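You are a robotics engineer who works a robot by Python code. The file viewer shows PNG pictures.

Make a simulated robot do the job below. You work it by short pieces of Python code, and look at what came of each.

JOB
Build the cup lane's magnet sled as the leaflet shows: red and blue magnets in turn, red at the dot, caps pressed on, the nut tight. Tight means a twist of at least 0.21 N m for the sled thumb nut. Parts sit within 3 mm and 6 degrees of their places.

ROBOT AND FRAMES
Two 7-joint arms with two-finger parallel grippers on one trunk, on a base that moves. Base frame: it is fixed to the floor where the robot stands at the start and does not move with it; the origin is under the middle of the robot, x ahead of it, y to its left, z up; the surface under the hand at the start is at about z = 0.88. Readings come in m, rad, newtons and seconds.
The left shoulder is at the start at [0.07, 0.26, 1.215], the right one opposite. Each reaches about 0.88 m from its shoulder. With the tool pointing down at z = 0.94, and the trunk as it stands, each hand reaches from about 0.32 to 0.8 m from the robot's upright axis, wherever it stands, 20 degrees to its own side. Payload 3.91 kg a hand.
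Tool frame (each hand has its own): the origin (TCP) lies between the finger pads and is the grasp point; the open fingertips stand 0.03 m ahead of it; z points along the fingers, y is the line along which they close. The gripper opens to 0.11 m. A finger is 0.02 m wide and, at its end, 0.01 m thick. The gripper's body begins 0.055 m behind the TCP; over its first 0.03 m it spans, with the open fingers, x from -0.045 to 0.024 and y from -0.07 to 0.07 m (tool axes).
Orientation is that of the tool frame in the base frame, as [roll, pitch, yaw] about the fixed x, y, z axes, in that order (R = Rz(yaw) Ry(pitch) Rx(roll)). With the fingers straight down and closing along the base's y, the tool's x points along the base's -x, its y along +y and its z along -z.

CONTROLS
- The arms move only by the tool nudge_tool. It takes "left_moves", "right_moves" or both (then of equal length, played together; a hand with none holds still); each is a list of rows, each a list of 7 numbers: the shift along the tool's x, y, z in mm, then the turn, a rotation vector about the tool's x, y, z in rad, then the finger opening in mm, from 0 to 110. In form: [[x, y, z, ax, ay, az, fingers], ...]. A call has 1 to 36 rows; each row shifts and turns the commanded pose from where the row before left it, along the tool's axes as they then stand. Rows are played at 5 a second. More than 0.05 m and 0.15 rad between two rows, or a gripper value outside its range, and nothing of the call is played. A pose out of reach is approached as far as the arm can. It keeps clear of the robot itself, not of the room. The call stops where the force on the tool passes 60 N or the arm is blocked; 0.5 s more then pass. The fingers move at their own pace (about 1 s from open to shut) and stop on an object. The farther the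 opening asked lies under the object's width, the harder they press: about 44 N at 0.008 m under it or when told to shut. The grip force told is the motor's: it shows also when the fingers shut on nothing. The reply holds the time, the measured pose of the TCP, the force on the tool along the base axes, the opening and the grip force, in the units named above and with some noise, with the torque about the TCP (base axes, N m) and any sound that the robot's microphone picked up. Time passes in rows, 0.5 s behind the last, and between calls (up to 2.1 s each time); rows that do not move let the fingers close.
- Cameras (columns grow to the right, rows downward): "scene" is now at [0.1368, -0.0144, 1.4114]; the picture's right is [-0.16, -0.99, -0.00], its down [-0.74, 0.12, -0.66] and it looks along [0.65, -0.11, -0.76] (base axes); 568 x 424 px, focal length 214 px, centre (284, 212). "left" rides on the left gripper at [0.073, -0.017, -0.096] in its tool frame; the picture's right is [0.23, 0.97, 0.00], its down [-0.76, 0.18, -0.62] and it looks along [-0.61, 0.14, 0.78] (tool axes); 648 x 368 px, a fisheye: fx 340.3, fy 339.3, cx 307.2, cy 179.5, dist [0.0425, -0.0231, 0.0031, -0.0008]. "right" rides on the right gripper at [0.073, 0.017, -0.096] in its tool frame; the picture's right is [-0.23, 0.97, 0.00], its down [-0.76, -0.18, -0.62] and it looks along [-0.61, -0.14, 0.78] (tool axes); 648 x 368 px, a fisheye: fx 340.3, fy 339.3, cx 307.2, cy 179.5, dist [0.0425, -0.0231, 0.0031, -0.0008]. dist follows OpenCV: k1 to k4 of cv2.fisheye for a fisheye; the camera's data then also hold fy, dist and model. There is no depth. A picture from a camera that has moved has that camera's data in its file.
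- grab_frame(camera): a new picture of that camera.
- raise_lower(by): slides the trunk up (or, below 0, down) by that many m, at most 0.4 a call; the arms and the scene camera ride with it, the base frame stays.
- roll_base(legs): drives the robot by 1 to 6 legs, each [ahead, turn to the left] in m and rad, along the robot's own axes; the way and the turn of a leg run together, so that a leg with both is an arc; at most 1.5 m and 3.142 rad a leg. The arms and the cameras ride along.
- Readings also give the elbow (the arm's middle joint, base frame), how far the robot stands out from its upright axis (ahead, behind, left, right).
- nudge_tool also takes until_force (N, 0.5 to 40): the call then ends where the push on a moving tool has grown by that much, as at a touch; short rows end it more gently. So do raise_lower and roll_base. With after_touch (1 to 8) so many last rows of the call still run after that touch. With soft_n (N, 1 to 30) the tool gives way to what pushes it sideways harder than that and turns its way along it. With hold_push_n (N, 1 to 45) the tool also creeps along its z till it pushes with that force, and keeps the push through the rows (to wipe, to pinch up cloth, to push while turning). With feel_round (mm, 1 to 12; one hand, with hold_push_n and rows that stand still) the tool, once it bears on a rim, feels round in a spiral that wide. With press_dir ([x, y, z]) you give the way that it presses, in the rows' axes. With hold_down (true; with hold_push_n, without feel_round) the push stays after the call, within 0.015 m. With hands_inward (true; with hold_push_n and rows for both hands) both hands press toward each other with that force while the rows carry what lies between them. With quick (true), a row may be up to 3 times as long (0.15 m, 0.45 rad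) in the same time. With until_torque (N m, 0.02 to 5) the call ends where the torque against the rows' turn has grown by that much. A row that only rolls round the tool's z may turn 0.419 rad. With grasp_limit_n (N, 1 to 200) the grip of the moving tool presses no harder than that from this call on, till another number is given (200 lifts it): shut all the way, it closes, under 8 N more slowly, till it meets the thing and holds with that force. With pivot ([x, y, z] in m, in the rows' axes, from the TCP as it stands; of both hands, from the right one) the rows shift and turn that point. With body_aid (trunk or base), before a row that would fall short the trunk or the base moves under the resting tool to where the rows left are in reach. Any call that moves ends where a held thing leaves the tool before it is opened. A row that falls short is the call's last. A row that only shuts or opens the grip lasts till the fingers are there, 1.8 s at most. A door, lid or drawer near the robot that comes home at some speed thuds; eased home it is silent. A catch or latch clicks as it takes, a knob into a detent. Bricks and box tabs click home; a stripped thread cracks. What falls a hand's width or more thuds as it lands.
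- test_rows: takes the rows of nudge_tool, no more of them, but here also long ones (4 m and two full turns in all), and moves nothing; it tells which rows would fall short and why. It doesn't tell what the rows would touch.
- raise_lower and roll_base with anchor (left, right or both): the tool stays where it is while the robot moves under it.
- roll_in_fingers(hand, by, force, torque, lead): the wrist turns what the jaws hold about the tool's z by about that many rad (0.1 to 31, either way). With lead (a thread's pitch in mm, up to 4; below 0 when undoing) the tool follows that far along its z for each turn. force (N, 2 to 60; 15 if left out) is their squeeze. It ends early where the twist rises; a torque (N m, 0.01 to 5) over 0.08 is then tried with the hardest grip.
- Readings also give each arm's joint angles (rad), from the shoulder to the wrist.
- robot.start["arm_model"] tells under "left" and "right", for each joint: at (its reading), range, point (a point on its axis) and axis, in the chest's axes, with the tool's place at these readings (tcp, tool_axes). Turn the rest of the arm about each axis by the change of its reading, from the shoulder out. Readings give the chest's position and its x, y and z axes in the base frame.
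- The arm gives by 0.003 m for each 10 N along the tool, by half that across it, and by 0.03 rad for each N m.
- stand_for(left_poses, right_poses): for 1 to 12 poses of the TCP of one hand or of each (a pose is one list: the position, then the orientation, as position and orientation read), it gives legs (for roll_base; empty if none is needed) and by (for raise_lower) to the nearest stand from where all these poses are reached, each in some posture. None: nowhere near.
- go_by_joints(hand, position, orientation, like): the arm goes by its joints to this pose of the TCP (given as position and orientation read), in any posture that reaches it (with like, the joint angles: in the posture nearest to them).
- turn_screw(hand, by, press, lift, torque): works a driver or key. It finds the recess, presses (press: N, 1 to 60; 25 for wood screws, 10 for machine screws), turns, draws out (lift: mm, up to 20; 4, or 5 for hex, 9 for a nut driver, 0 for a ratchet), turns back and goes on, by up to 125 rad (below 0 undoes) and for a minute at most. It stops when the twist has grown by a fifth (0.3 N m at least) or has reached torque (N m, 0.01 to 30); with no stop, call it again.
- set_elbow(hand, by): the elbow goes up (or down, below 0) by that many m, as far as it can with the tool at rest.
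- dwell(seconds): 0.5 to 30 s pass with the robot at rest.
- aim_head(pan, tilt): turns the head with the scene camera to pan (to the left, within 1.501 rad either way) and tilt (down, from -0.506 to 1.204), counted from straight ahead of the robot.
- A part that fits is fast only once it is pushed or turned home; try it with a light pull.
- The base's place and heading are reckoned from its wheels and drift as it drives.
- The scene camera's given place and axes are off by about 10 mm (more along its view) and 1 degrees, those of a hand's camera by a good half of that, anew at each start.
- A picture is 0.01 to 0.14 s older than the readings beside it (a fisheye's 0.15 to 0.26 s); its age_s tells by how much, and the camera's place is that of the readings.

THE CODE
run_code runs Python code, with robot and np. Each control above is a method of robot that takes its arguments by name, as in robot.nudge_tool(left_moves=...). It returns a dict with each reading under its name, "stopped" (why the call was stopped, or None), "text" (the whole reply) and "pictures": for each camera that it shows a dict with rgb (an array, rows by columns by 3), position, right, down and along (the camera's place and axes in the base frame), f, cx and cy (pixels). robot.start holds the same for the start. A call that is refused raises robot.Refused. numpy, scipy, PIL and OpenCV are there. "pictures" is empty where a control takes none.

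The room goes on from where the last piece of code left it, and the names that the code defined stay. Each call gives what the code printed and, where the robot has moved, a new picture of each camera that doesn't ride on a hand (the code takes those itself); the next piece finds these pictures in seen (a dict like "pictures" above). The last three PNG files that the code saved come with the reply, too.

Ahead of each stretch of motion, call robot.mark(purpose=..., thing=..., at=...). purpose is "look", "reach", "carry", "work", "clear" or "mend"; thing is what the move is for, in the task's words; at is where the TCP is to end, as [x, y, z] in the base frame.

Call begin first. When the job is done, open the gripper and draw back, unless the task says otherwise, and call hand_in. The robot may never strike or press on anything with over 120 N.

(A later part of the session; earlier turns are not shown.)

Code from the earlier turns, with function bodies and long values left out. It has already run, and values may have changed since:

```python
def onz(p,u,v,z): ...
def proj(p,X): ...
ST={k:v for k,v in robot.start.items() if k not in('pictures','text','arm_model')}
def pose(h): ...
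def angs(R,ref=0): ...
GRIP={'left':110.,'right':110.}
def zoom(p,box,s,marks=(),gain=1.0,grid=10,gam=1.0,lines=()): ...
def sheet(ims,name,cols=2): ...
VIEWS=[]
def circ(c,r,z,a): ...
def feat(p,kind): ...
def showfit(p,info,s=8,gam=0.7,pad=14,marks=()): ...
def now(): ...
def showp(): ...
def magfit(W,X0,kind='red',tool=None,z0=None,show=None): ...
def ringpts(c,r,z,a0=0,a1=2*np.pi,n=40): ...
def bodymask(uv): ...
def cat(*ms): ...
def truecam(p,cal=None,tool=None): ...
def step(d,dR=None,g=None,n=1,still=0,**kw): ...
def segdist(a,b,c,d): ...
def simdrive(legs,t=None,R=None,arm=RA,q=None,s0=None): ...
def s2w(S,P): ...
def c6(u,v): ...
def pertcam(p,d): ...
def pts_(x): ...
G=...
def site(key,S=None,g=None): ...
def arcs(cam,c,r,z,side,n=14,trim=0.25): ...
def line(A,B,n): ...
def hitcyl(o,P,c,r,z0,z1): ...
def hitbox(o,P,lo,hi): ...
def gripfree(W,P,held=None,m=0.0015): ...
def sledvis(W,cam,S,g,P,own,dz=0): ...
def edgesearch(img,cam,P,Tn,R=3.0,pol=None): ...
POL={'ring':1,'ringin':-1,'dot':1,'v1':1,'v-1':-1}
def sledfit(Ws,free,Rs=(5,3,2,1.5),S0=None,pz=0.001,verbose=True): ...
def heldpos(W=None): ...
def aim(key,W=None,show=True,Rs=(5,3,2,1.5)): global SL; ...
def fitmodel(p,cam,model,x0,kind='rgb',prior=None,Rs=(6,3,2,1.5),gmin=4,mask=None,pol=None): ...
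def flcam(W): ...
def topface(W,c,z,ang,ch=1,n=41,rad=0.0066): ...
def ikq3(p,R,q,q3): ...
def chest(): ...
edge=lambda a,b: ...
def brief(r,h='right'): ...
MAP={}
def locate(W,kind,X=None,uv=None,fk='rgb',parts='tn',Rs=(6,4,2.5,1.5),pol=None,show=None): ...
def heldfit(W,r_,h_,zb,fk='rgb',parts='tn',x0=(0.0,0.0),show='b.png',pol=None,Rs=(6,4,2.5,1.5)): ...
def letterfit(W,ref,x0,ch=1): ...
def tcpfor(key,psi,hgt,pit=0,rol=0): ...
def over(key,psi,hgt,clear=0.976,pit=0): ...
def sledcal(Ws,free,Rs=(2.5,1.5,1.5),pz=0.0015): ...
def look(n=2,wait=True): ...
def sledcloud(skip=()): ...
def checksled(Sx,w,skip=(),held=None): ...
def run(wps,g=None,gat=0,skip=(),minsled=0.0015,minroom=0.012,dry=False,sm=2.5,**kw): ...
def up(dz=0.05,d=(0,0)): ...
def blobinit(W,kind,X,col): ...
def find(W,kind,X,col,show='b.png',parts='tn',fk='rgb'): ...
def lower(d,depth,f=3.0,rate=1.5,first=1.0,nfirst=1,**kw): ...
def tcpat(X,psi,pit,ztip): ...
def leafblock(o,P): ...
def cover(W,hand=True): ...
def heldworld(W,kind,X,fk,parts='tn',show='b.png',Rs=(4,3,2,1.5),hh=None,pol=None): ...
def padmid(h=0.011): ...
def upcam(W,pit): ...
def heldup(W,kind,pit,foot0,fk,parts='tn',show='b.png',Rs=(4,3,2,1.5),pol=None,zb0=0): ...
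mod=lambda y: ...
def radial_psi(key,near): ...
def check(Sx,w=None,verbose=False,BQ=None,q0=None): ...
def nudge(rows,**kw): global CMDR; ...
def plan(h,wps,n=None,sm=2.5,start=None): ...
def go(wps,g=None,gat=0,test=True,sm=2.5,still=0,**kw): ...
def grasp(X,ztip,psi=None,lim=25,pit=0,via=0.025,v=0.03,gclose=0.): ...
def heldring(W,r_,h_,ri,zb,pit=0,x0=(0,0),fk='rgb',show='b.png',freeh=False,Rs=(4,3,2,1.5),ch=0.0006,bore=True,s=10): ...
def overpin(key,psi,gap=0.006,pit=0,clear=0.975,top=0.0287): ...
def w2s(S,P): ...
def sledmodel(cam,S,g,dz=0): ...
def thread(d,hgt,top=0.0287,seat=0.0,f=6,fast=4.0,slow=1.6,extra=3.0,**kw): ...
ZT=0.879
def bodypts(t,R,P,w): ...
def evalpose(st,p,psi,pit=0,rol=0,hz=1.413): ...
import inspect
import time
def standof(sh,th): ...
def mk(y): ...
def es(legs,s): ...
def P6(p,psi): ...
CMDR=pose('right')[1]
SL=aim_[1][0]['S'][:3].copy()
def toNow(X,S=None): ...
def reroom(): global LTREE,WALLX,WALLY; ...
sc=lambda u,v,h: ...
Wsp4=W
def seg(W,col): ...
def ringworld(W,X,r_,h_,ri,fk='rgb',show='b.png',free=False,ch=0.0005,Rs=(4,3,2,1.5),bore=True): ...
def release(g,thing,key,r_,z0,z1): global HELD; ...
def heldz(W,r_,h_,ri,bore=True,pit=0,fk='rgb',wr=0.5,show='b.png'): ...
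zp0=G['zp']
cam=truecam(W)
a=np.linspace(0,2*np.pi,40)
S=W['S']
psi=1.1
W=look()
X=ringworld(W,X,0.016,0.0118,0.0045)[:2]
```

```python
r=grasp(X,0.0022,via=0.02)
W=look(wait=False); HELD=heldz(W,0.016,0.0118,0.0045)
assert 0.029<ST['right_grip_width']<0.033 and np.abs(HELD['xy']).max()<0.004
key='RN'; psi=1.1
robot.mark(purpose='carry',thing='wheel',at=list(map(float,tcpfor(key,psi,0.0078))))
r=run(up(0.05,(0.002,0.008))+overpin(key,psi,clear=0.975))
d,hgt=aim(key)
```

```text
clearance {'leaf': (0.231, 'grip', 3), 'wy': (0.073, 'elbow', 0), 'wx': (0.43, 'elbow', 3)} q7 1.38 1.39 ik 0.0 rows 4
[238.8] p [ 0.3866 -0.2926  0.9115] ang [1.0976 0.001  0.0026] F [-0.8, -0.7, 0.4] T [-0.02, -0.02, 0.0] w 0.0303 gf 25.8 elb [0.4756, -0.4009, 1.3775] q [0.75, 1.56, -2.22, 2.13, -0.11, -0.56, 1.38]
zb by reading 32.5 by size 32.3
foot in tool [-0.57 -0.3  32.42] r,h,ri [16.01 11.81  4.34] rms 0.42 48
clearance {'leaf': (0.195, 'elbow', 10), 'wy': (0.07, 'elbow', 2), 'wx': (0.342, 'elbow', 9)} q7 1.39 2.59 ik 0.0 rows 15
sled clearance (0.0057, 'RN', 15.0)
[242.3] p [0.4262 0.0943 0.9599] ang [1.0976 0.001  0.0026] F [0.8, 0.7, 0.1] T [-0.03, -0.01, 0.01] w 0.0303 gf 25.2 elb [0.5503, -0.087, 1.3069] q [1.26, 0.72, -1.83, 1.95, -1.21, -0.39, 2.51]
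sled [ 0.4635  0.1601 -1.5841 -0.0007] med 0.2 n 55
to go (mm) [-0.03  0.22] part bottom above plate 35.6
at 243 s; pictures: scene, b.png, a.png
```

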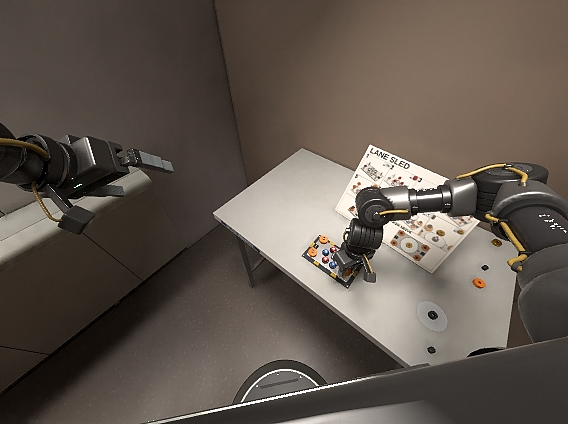

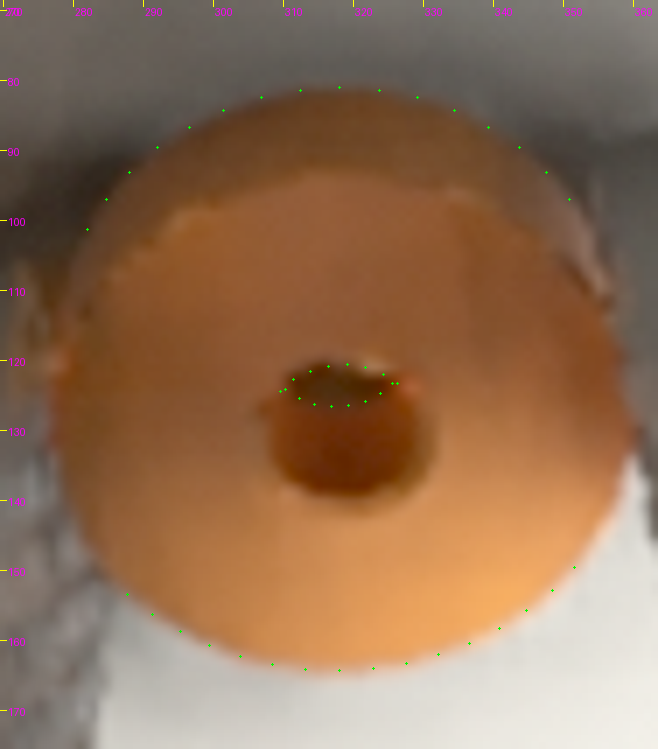

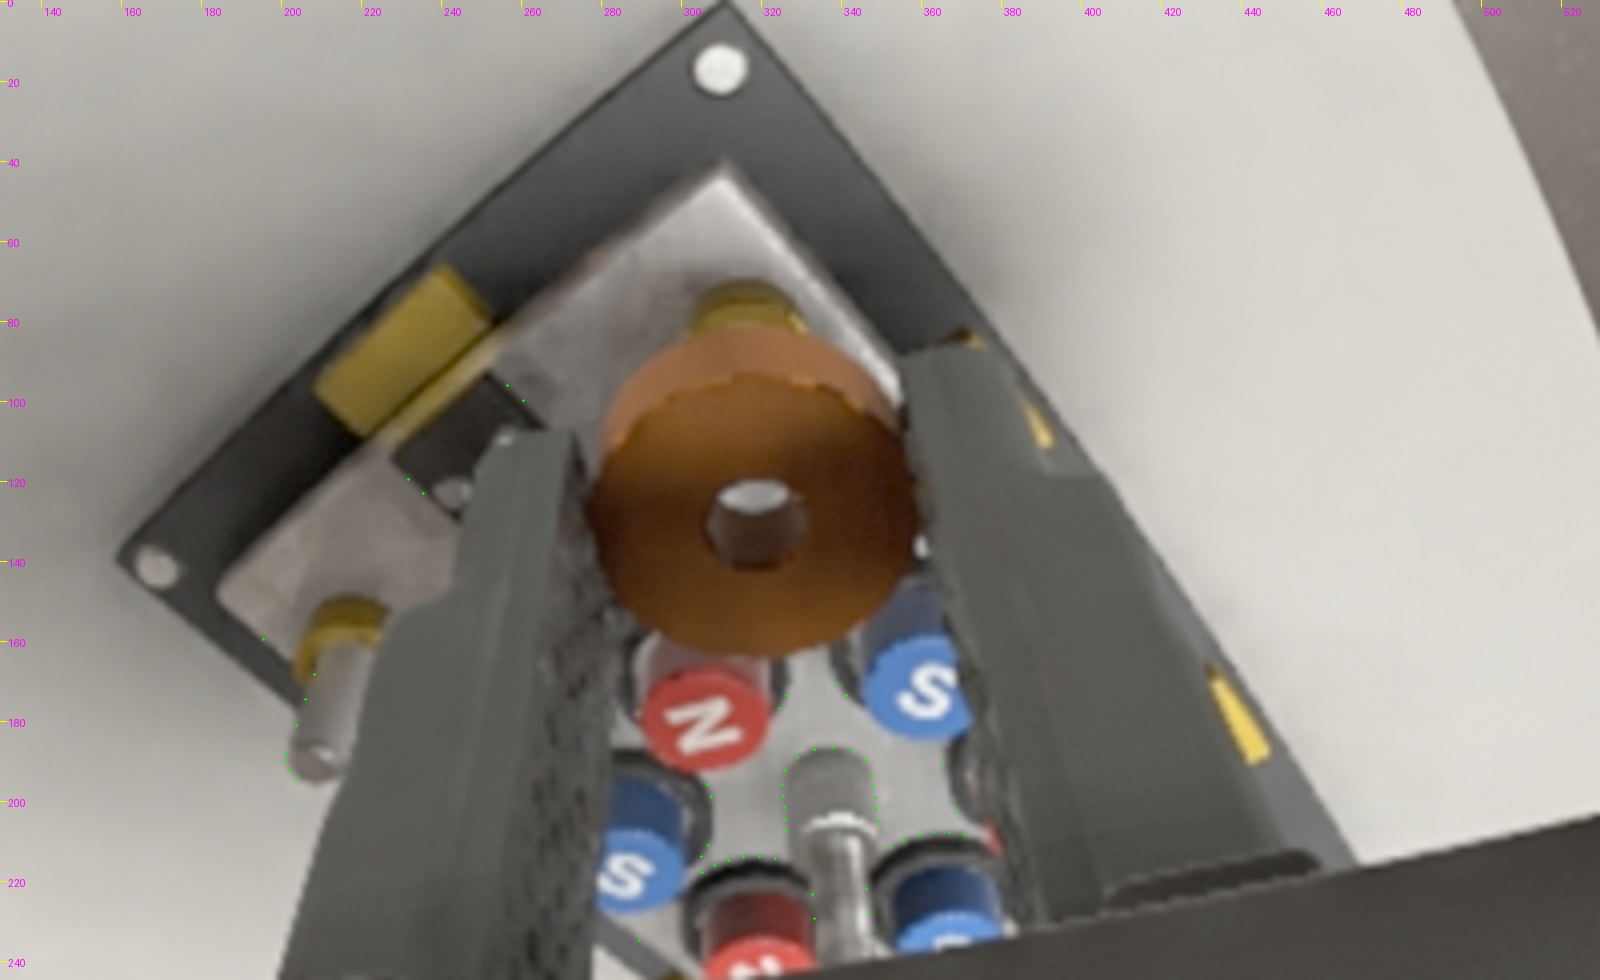

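```python
W=VIEWS[-1]; cam=truecam(W); S=W['S']
for uv,z in [((309.8,17),0.886),((169,141.5),0.886),((311,-0.5),0.885),((158.5,139),0.885)]: print(w2s(S,onz(cam,*uv,z)))
print([(i,V['rp'][0].round(3).tolist(),round(angs(V['rp'][1],2)[0],2)) for i,V in enumerate(VIEWS) if 'S' in V])
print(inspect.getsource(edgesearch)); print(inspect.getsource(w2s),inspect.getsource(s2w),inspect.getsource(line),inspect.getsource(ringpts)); print(POL)
```

```text
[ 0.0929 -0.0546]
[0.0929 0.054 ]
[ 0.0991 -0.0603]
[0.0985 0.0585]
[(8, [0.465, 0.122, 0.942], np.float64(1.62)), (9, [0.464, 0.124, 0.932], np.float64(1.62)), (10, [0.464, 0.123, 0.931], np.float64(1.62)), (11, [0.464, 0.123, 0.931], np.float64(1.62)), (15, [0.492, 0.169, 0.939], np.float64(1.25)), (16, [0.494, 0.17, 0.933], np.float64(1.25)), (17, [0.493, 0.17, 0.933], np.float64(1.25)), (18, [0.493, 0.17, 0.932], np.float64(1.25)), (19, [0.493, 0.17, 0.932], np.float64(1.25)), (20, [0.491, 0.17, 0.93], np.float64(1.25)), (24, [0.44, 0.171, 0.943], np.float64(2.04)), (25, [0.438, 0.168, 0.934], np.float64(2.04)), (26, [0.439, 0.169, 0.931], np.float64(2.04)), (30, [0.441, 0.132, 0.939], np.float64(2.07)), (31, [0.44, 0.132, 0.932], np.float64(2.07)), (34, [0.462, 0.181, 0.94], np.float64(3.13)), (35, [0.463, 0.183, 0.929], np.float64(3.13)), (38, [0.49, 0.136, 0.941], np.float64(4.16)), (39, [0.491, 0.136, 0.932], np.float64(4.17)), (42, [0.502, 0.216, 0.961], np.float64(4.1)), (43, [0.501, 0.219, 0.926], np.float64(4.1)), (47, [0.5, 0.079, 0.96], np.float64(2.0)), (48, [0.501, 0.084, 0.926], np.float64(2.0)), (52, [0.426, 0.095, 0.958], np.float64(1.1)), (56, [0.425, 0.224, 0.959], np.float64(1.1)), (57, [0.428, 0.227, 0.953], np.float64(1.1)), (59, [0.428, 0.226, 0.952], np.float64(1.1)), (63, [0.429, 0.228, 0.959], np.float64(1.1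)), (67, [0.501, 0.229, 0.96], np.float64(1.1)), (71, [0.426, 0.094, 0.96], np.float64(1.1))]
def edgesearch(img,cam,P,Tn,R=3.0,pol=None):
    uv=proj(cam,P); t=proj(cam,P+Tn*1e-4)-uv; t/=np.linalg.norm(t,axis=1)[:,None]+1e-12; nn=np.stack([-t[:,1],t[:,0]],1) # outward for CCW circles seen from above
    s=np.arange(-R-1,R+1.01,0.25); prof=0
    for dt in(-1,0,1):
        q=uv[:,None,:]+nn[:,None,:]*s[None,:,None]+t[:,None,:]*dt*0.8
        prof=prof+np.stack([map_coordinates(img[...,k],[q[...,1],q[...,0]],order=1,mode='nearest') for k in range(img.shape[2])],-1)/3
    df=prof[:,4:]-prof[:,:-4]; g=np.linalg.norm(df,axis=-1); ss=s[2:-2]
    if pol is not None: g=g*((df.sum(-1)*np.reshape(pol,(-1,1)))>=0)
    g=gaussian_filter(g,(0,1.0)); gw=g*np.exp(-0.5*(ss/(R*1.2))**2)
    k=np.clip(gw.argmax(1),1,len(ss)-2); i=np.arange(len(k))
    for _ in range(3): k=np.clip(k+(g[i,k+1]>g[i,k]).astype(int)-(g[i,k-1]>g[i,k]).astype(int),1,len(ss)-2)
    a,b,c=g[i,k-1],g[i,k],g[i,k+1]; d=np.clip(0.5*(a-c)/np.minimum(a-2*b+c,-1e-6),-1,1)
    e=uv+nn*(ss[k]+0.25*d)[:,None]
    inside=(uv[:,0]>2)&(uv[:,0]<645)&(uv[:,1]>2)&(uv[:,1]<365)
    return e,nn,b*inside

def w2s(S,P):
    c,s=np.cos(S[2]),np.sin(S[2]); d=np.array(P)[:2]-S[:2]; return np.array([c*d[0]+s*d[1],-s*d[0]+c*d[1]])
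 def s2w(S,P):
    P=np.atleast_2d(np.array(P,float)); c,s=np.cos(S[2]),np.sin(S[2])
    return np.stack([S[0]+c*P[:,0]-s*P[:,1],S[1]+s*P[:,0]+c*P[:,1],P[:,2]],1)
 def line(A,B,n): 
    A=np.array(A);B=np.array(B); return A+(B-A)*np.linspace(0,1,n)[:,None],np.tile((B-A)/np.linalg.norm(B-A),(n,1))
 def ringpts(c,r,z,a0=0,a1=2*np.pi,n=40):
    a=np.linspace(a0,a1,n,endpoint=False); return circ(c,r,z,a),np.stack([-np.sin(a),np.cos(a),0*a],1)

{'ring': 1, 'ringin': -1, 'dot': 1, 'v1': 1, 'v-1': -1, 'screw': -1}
at 243 s; pictures: none, as the robot has not moved
```

```python
G.update(ju=0.0988,jv=0.0595,jz=0.006,ju0=0.0,jv0=0.0,jg=0.0,ku=0.0929,kv=0.0543,kr=0.0035,kz=0.007)
sledmodel1=sledmodel; sledvis1=sledvis
def sledmodel(cam,S,g,dz=0):
    P,Tn,own=sledmodel1(cam,S,g,dz); ms=[(P,Tn)]; own=list(own); zt=ZT+dz
    J=np.r_[s2w(S,[g['ju0'],g['jv0'],0])[0][:2],S[2]+g['jg']]; o=w2s(J,cam['position'])
    def add(m,o_): ms.append(m); own.extend([o_]*len(m[0]))
    for sg in(-1,1):
        z=zt+(0.0003 if sg*o[0]>g['ju'] else g['jz']); add(line(*s2w(J,[[sg*g['ju'],-sg*0.056,z],[sg*g['ju'],sg*0.056,z]]),16),'jig')
        z=zt+(0.0003 if sg*o[1]>g['jv'] else g['jz']); add(line(*s2w(J,[[sg*0.095,sg*g['jv'],z],[-sg*0.095,sg*g['jv'],z]]),26),'jig')
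        for sv in(-1,1): add(ringpts(s2w(J,[sg*g['ku'],sv*g['kv'],0])[0],g['kr'],zt+g['kz'],n=12),'jscrew')
    P,Tn=cat(*ms); return P,Tn,np.array(own)
POL.update(jig=1,jscrew=-1)
def sledvis(W,cam,S,g,P,own,dz=0):
    ok=sledvis1(W,cam,S,g,P,own,dz); j=np.char.startswith(own,'j')
    c,s=np.cos(S[2]),np.sin(S[2]); T=lambda X:np.stack([c*(X[...,0]-S[0])+s*(X[...,1]-S[1]),-s*(X[...,0]-S[0])+c*(X[...,1]-S[1]),X[...,2]],-1)
    o=T(cam['position']); Q=T(P); zp=g['zp']+dz
    ok&=~(j&hitbox(o,Q,[-g['pl']-0.001,-g['pw']-0.001,zp-0.004],[g['pl']+0.001,g['pw']+0.001,zp+0.001]))
    ok&=~(j&hitbox(o,Q,[-0.094,-0.014,zp-0.004],[0.094,0.014,zp+0.005]))
    for u0 in(-0.042,0.042): ok&=~(j&hitbox(o,Q,[u0-0.014,-0.0575,zp-0.004],[u0+0.014,0.0575,zp+0.001]))
    return ok
ids=[8,15,24,30,34,38,42,47,52,56,59,63,67,71]; Ws=[VIEWS[i] for i in ids]
t0=time.time(); g2,o=sledfit(Ws,['ju','jv','jz','ju0','jv0','jg','ku','kv','kr','kz'],Rs=(4,2.5,1.5),S0=[V['S'] for V in Ws],pz=0.002,verbose=False); print(time.time()-t0)
print({k:round(g2[k],5) for k in ['ju','jv','jz','ju0','jv0','jg','ku','kv','kr','kz']})
for V,oo in zip(Ws,o): print((oo['S']-V['S']).round(4),oo['S'].round(4),round(oo['med'],2),oo['n'])
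sheet([zoom(Ws[k],(100,0,560,250),2,gam=0.6,grid=0,lines=[o[k]['uv']]) for k in (6,7,9,11,12,13)],'c.png')
```

```text
86.11474084854126
{'ju': 0.09776, 'jv': 0.06069, 'jz': 0.00446, 'ju0': 0.00022, 'jv0': 0.00016, 'jg': 0.00207, 'ku': 0.09178, 'kv': 0.05489, 'kr': 0.003, 'kz': 0.00601}
[-0.     -0.0002 -0.0013 -0.0008] [ 0.4653  0.1539 -1.5898 -0.001 ] 0.25 218
[-0.      0.0001 -0.0005 -0.0001] [ 0.4654  0.1541 -1.5965 -0.0004] 0.19 327
[-0.0001  0.0001 -0.0004 -0.0003] [ 0.4645  0.1534 -1.5891  0.001 ] 0.21 298
[-0.0001  0.0002  0.0006 -0.0004] [ 0.4639  0.1529 -1.5872 -0.    ] 0.25 262
[ 0.      0.     -0.0004  0.0001] [ 0.4644  0.1522 -1.5908 -0.    ] 0.2 335
[-0.0001  0.     -0.0004  0.    ] [ 0.4638  0.1514 -1.5918 -0.0012] 0.31 246
[ 0.0002 -0.      0.0008 -0.    ] [ 0.464   0.1529 -1.5877  0.0007] 0.41 164
[ 0.0003 -0.0002  0.0001  0.0003] [ 0.464   0.1534 -1.5914  0.0005] 0.34 171
[ 0.0003  0.     -0.0009 -0.0002] [ 0.4625  0.1592 -1.5818 -0.    ] 0.24 144
[ 0.     -0.     -0.0011  0.0001] [ 0.4625  0.1601 -1.58    0.    ] 0.2 207
[-0.     -0.      0.0017  0.    ] [ 0.4631  0.1599 -1.5844  0.0013] 0.21 189
[-0.     -0.      0.0009  0.0001] [ 0.4636  0.1601 -1.5818 -0.0006] 0.17 155
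[ 0.0005 -0.0004  0.0069  0.0009] [ 0.4636  0.1608 -1.5784 -0.0007] 0.35 80
[-0.0003 -0.0006  0.0021  0.0005] [ 0.4632  0.1595 -1.582  -0.0002] 0.24 114
at 243 s; pictures: c.png
```

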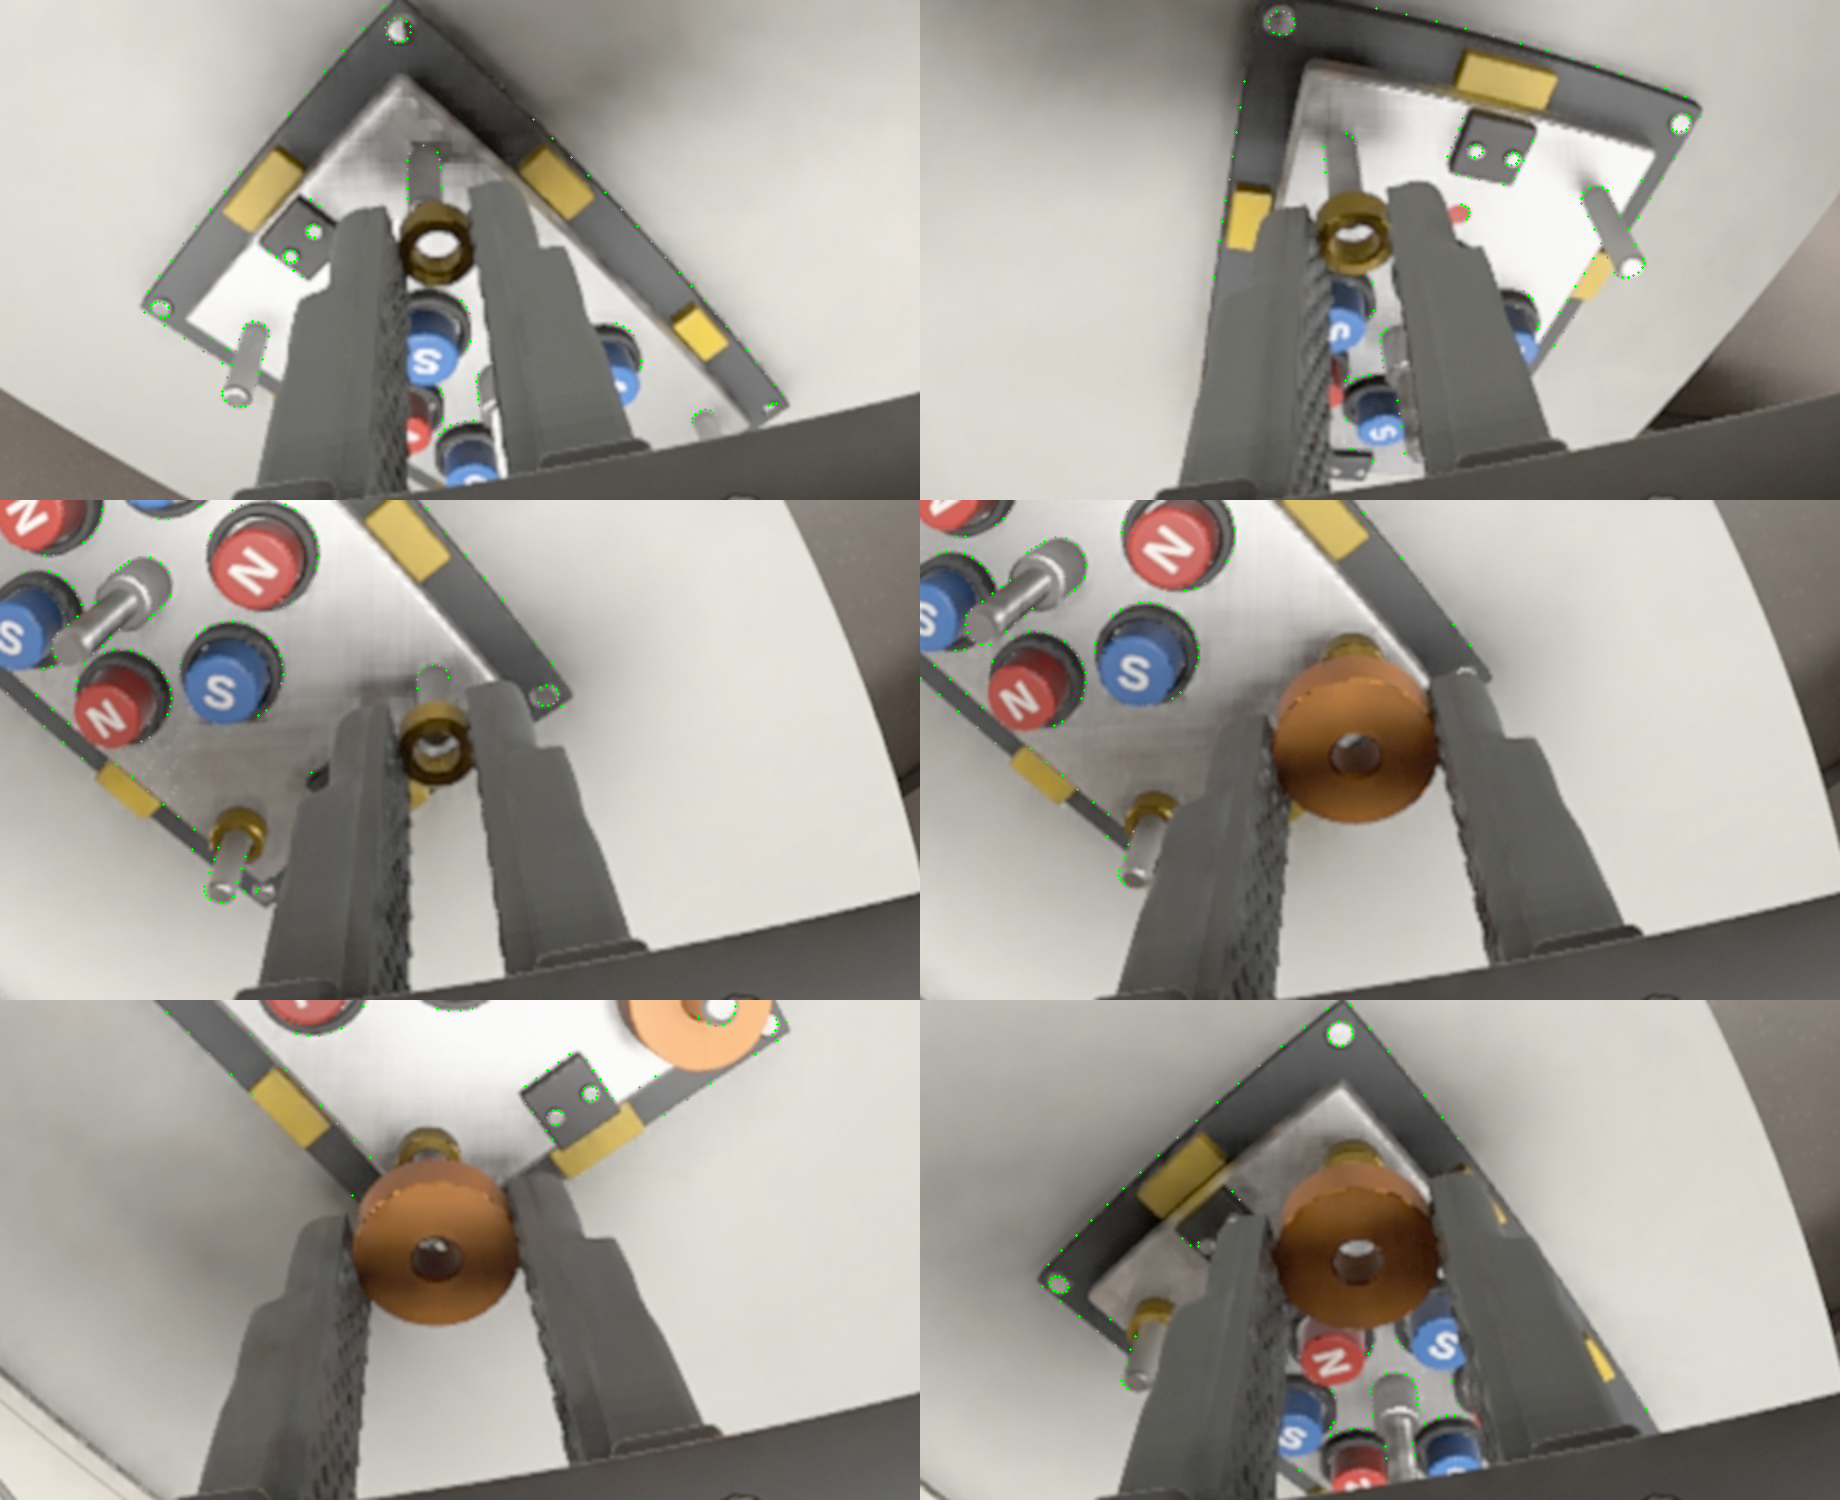

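```python
G.update(g2); W=VIEWS[-1]; d,hgt=aim('RN',W,show=False)
assert np.abs(d).max()<0.002
r=thread(d,hgt,seat=0.0078,f=8); print('bottom above plate',(heldpos()[2]-G['zp'])*1000)
W=look(wait=False); zoom(W,(200,20,440,200),5,gam=0.6,grid=20).save('a.png')
```

```text
sled [ 0.4632  0.1595 -1.582  -0.0002] med 0.24 n 115
to go (mm) [-0.17 -0.46] part bottom above plate 35.1
[244.8] p [0.4256 0.0936 0.9526] ang [1.0976 0.001  0.0026] F [-0.1, 0.0, -0.4] T [0.01, -0.03, -0.01] w 0.0303 gf 25.3 elb [0.5521, -0.0854, 1.3051] q [1.24, 0.72, -1.83, 1.93, -1.2, -0.4, 2.49]
   >> stopped in row 7 (right hand): the force on the tool changed by as much as was asked; the commanded pose now lies on the row's line, as far along as the tool got
14 rows
bottom above plate 27.680292668077033
at 245 s; pictures: scene, a.png
```

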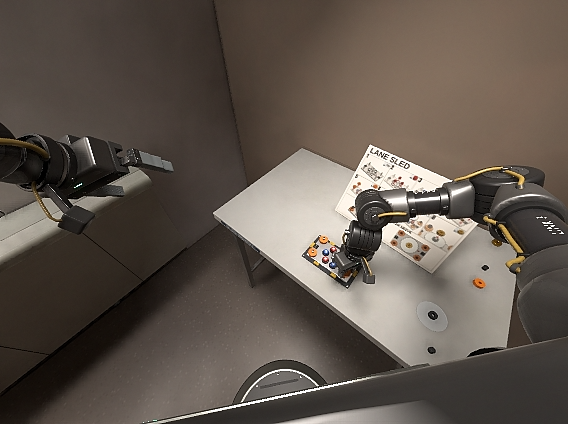

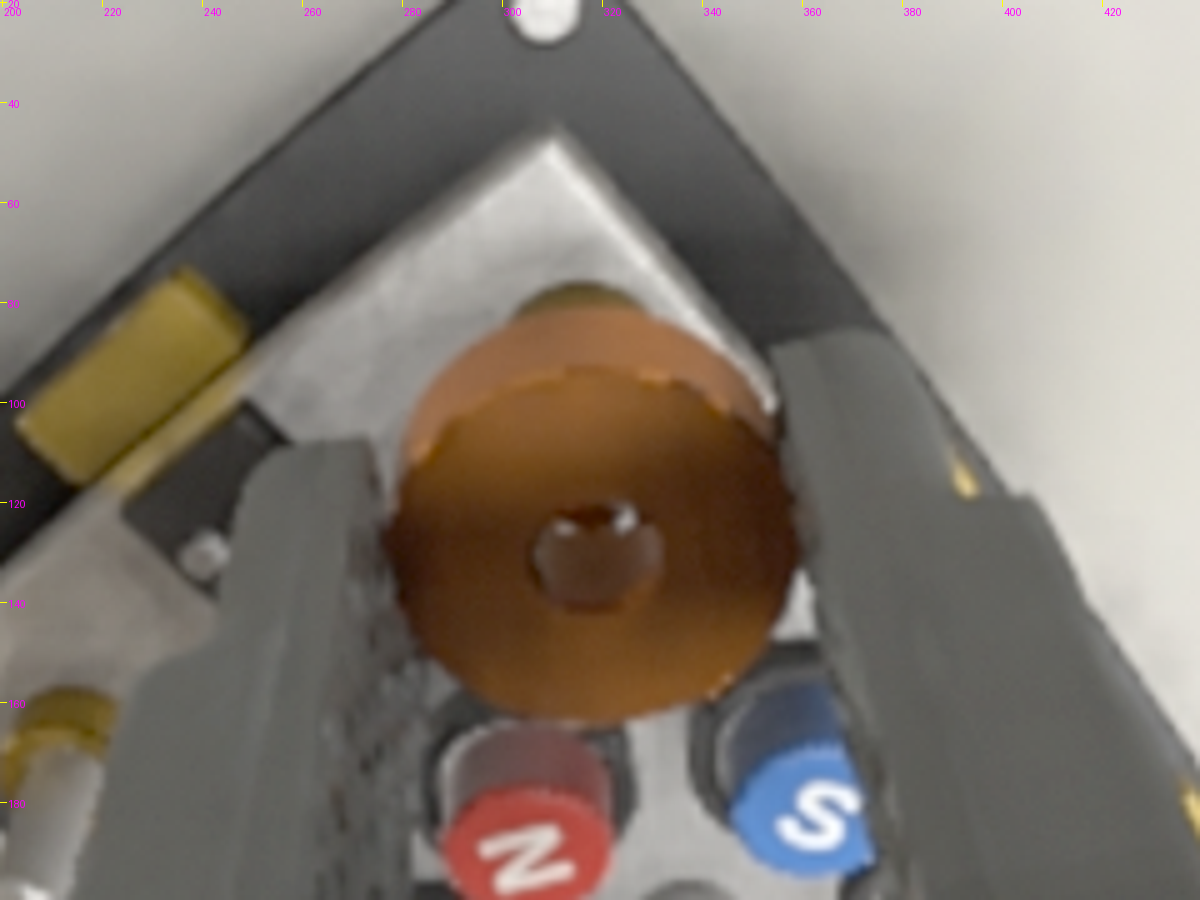

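```python
W=look(4,wait=False)
H2=heldring(W,0.016,0.0118,0.0045,HELD['zb'],x0=HELD['xy'],bore=False,show=None)
d,hgt=aim('RN',W,show=False)
cam=truecam(W); a=np.linspace(0,2*np.pi,40); hp=heldpos(W)
i1=zoom(W,(290,100,345,150),14,gam=0.5,lines=[proj(cam,circ(site('RN'),0.004,G['zp']+W['S'][3]+0.0279,a)),proj(cam,circ(site('RN'),0.0031,G['zp']+W['S'][3]+0.0287,a))])
i2=zoom(W,(290,100,345,150),14,gam=0.5,lines=[proj(cam,circ(hp[:2],0.0045,hp[2],a)),proj(cam,circ(hp[:2],0.0045,hp[2]+0.0118,a))])
sheet([i1,i2],'c.png'); print(pose('right')[1].T@np.r_[d,0]*1000)
```

```text
foot in tool [-0.62 -0.25 32.42] r,h,ri [16.04 11.83  4.5 ] rms 0.55 32
sled [ 0.4633  0.159  -1.5813  0.0009] med 0.33 n 106
to go (mm) [ 0.51 -0.45] part bottom above plate 26.8
[ 0.1677 -0.6634 -0.0016]
at 245 s; pictures: c.png
```

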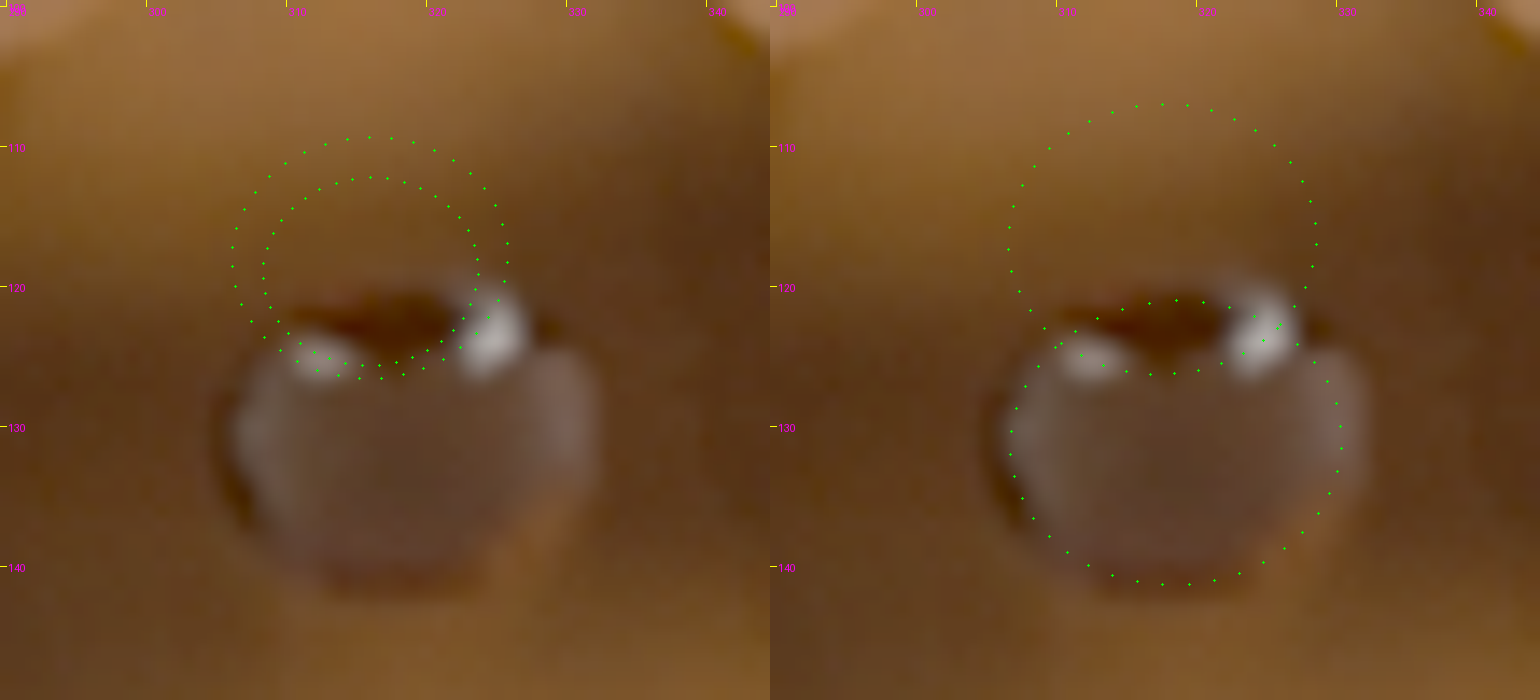

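```python
def thread(d,hgt,top=0.0287,seat=0.0,f=8,fast=4.0,slow=1.6,extra=3.0,**kw):
    R=CMDR; g=float(GRIP['right']); h=hgt*1000; first=max(0,min(3.0,h-top*1000-4)); rows=[[*map(float,R.T@np.array([d[0]*1000,d[1]*1000,-first])),0,0,0,g]]; h-=first
    if hgt<top+0.001: rows.append([0,0,0,0,0,0,g])
    while h>seat*1000-extra:
        s=fast if (h<top*1000-4 and h-fast>seat*1000+1.5) else slow
        rows.append([*map(float,R.T@np.array([0,0,-s])),0,0,0,g]); h-=s
    r=nudge(rows,until_force=f,**kw); brief(r); print(len(rows),'rows'); return r
r=thread(d,hgt,seat=0.0078,f=8); print('bottom above plate',(heldpos()[2]-G['zp'])*1000)
W=look(wait=False); zoom(W,(200,20,440,200),5,gam=0.6,grid=20).save('a.png')
```

```text
[248.1] p [0.4264 0.0937 0.9328] ang [1.0976 0.001  0.0026] F [0.0, 0.1, 0.9] T [0.0, -0.02, 0.03] w 0.0303 gf 25.7 elb [0.5469, -0.0862, 1.2904] q [1.2, 0.71, -1.83, 1.88, -1.16, -0.42, 2.44]
   >> stopped in row 12 (right hand): the force on the tool changed by as much as was asked; the commanded pose now lies on the row's line, as far along as the tool got
12 rows
bottom above plate 7.880292668076994
at 248 s; pictures: scene, a.png
```

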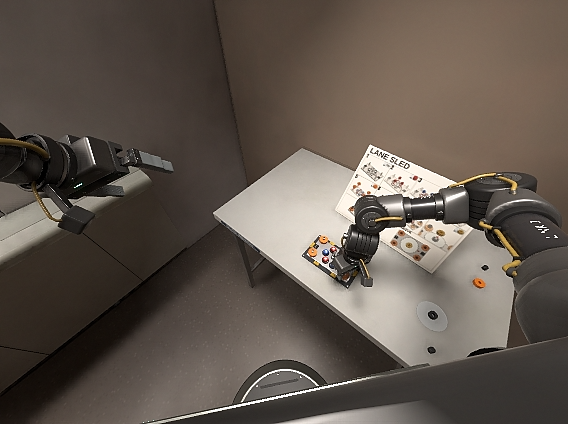

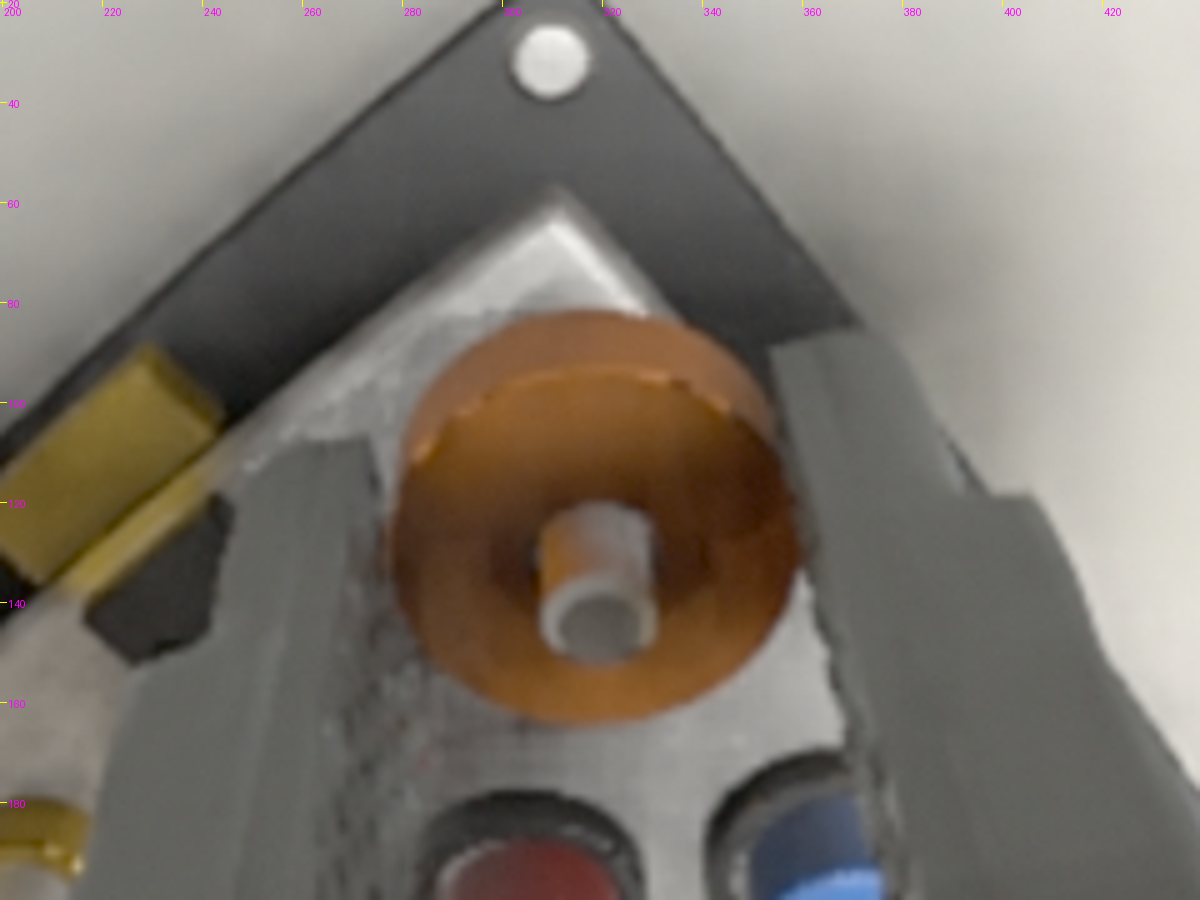

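```python
X=MAP['wh1']; psi=1.1
wp=[dict(p=[0.535,-0.18,0.975],psi=psi),dict(p=[X[0]-0.05,X[1]+0.005,0.962],psi=psi),dict(p=tcpat(X,psi,0,0.036),psi=psi,v=0.025)]
release(46,'wheel','RN',0.016,0.0078,0.0197)
robot.mark(purpose='reach',thing='wheel',at=list(map(float,tcpat(X,psi,0,0.002))))
r=run(up(0.045)+wp,skip=('RN',),minroom=0.018)
W=look(); X=blobinit(W,'wh',X,'org'); X=ringworld(W,X,0.016,0.0118,0.0045)[:2]; zoom(W,(0,0,648,368),2,gam=0.7,grid=40).save('a.png')
```

```text
[248.8] p [0.4251 0.0931 0.9339] ang [1.0976 0.001  0.0026] F [0.2, 0.0, -0.2] T [-0.03, -0.03, -0.02] w 0.0457 gf 0.0 elb [0.5465, -0.0869, 1.2894] q [1.2, 0.71, -1.83, 1.88, -1.16, -0.42, 2.44]
clearance {'leaf': (0.058, 'grip', 17), 'wy': (0.114, 'elbow', 12), 'wx': (0.204, 'grip', 17)} q7 1.19 2.57 ik 0.0 rows 18
sled clearance (0.0297, 'r0', 1.0)
[252.8] p [ 0.7053 -0.2734  0.9434] ang [1.0996 0.     0.0036] F [-0.6, 0.1, -0.2] T [0.0, -0.01, -0.01] w 0.0457 gf 0.0 elb [0.5227, -0.3276, 1.3608] q [1.12, 1.37, -1.89, 1.14, -0.82, 0.21, 1.19]
at [ 0.6997 -0.2735] r,h,ri [15.79 11.86  4.38] rms 0.29 52
at 253 s; pictures: scene, b.png, a.png
```

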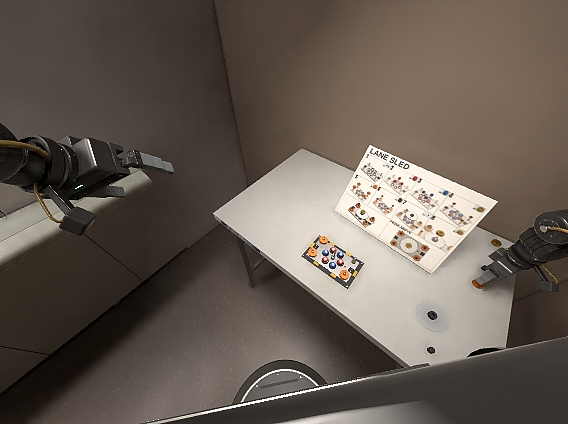

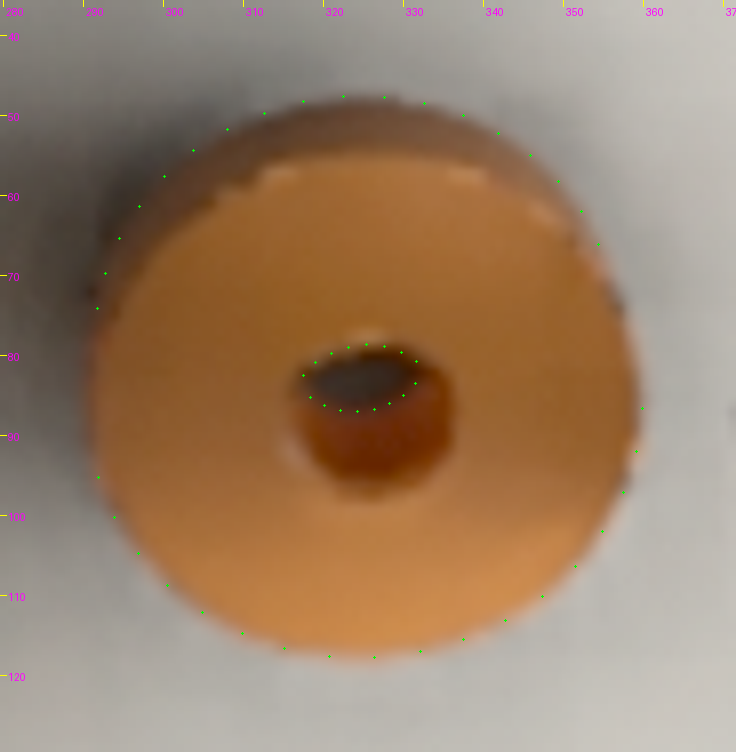

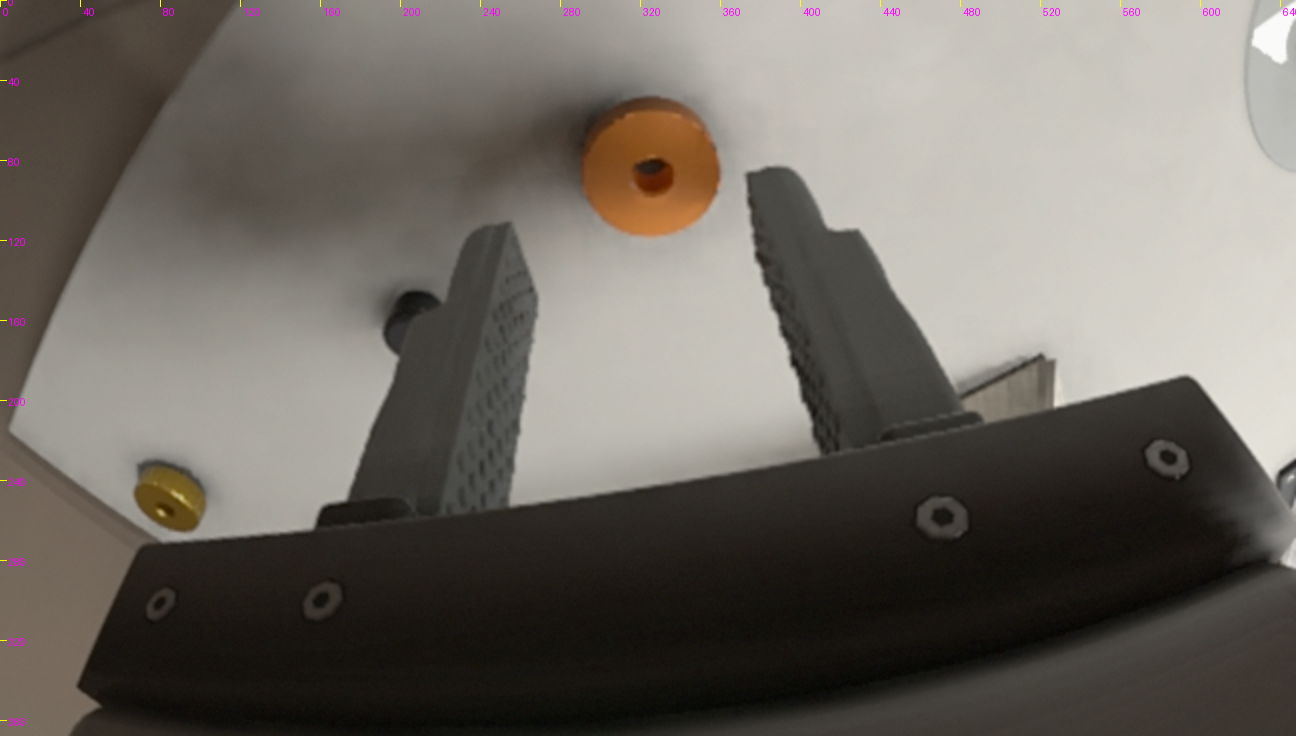

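```python
Wwh1=W
r=grasp(X,0.0022,via=0.02)
W=look(wait=False); Wwh1b=W; HELD=heldz(W,0.016,0.0118,0.0045,show=None)
assert 0.029<ST['right_grip_width']<0.033 and np.abs(HELD['xy']).max()<0.004
key='RF'; psi=1.1
robot.mark(purpose='carry',thing='wheel',at=list(map(float,tcpfor(key,psi,0.0078))))
r=run(up(0.042,(-0.012,0))+[dict(p=[0.63,-0.265,0.968]),dict(p=[0.535,-0.17,0.975])]+overpin(key,psi,clear=0.975),minroom=0.018)
d,hgt=aim(key)
sheet([zoom(Wwh1,(180,130,240,190),10,gam=0.5),zoom(Wsp4,(215,0,275,60),10,gam=0.5)],'c.png')
```

```text
clearance {'leaf': (0.054, 'grip', 3), 'wy': (0.163, 'elbow', 0), 'wx': (0.205, 'grip', 0)} q7 1.2 1.32 ik 0.0 rows 4
[255.9] p [ 0.7001 -0.2756  0.9115] ang [1.0996 0.     0.0016] F [0.6, -0.4, -0.4] T [0.03, -0.01, -0.02] w 0.0305 gf 25.4 elb [0.5295, -0.3132, 1.3394] q [1.01, 1.32, -1.9, 1.09, -0.72, 0.24, 1.23]
zb by reading 32.5 by size 31.8
foot in tool [-1.15 -0.31 32.13] r,h,ri [16.05 11.84  4.51] rms 0.28 48
clearance {'leaf': (0.056, 'grip', 0), 'wy': (0.11, 'elbow', 5), 'wx': (0.209, 'grip', 0)} q7 1.22 2.35 ik 0.0 rows 17
sled clearance (0.0057, 'RF', 17.0)
[259.8] p [0.4969 0.0946 0.9606] ang [ 1.1076 -0.005  -0.0006] F [0.7, -0.4, -0.8] T [0.02, -0.01, -0.01] w 0.0305 gf 25.5 elb [0.558, -0.1117, 1.3174] q [1.26, 0.79, -1.79, 1.76, -1.18, -0.3, 2.25]
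sled [ 0.4636  0.1599 -1.5838  0.0013] med 0.24 n 202
to go (mm) [ 1.07 -1.94] part bottom above plate 34.6
at 260 s; pictures: scene, a.png, c.png
```

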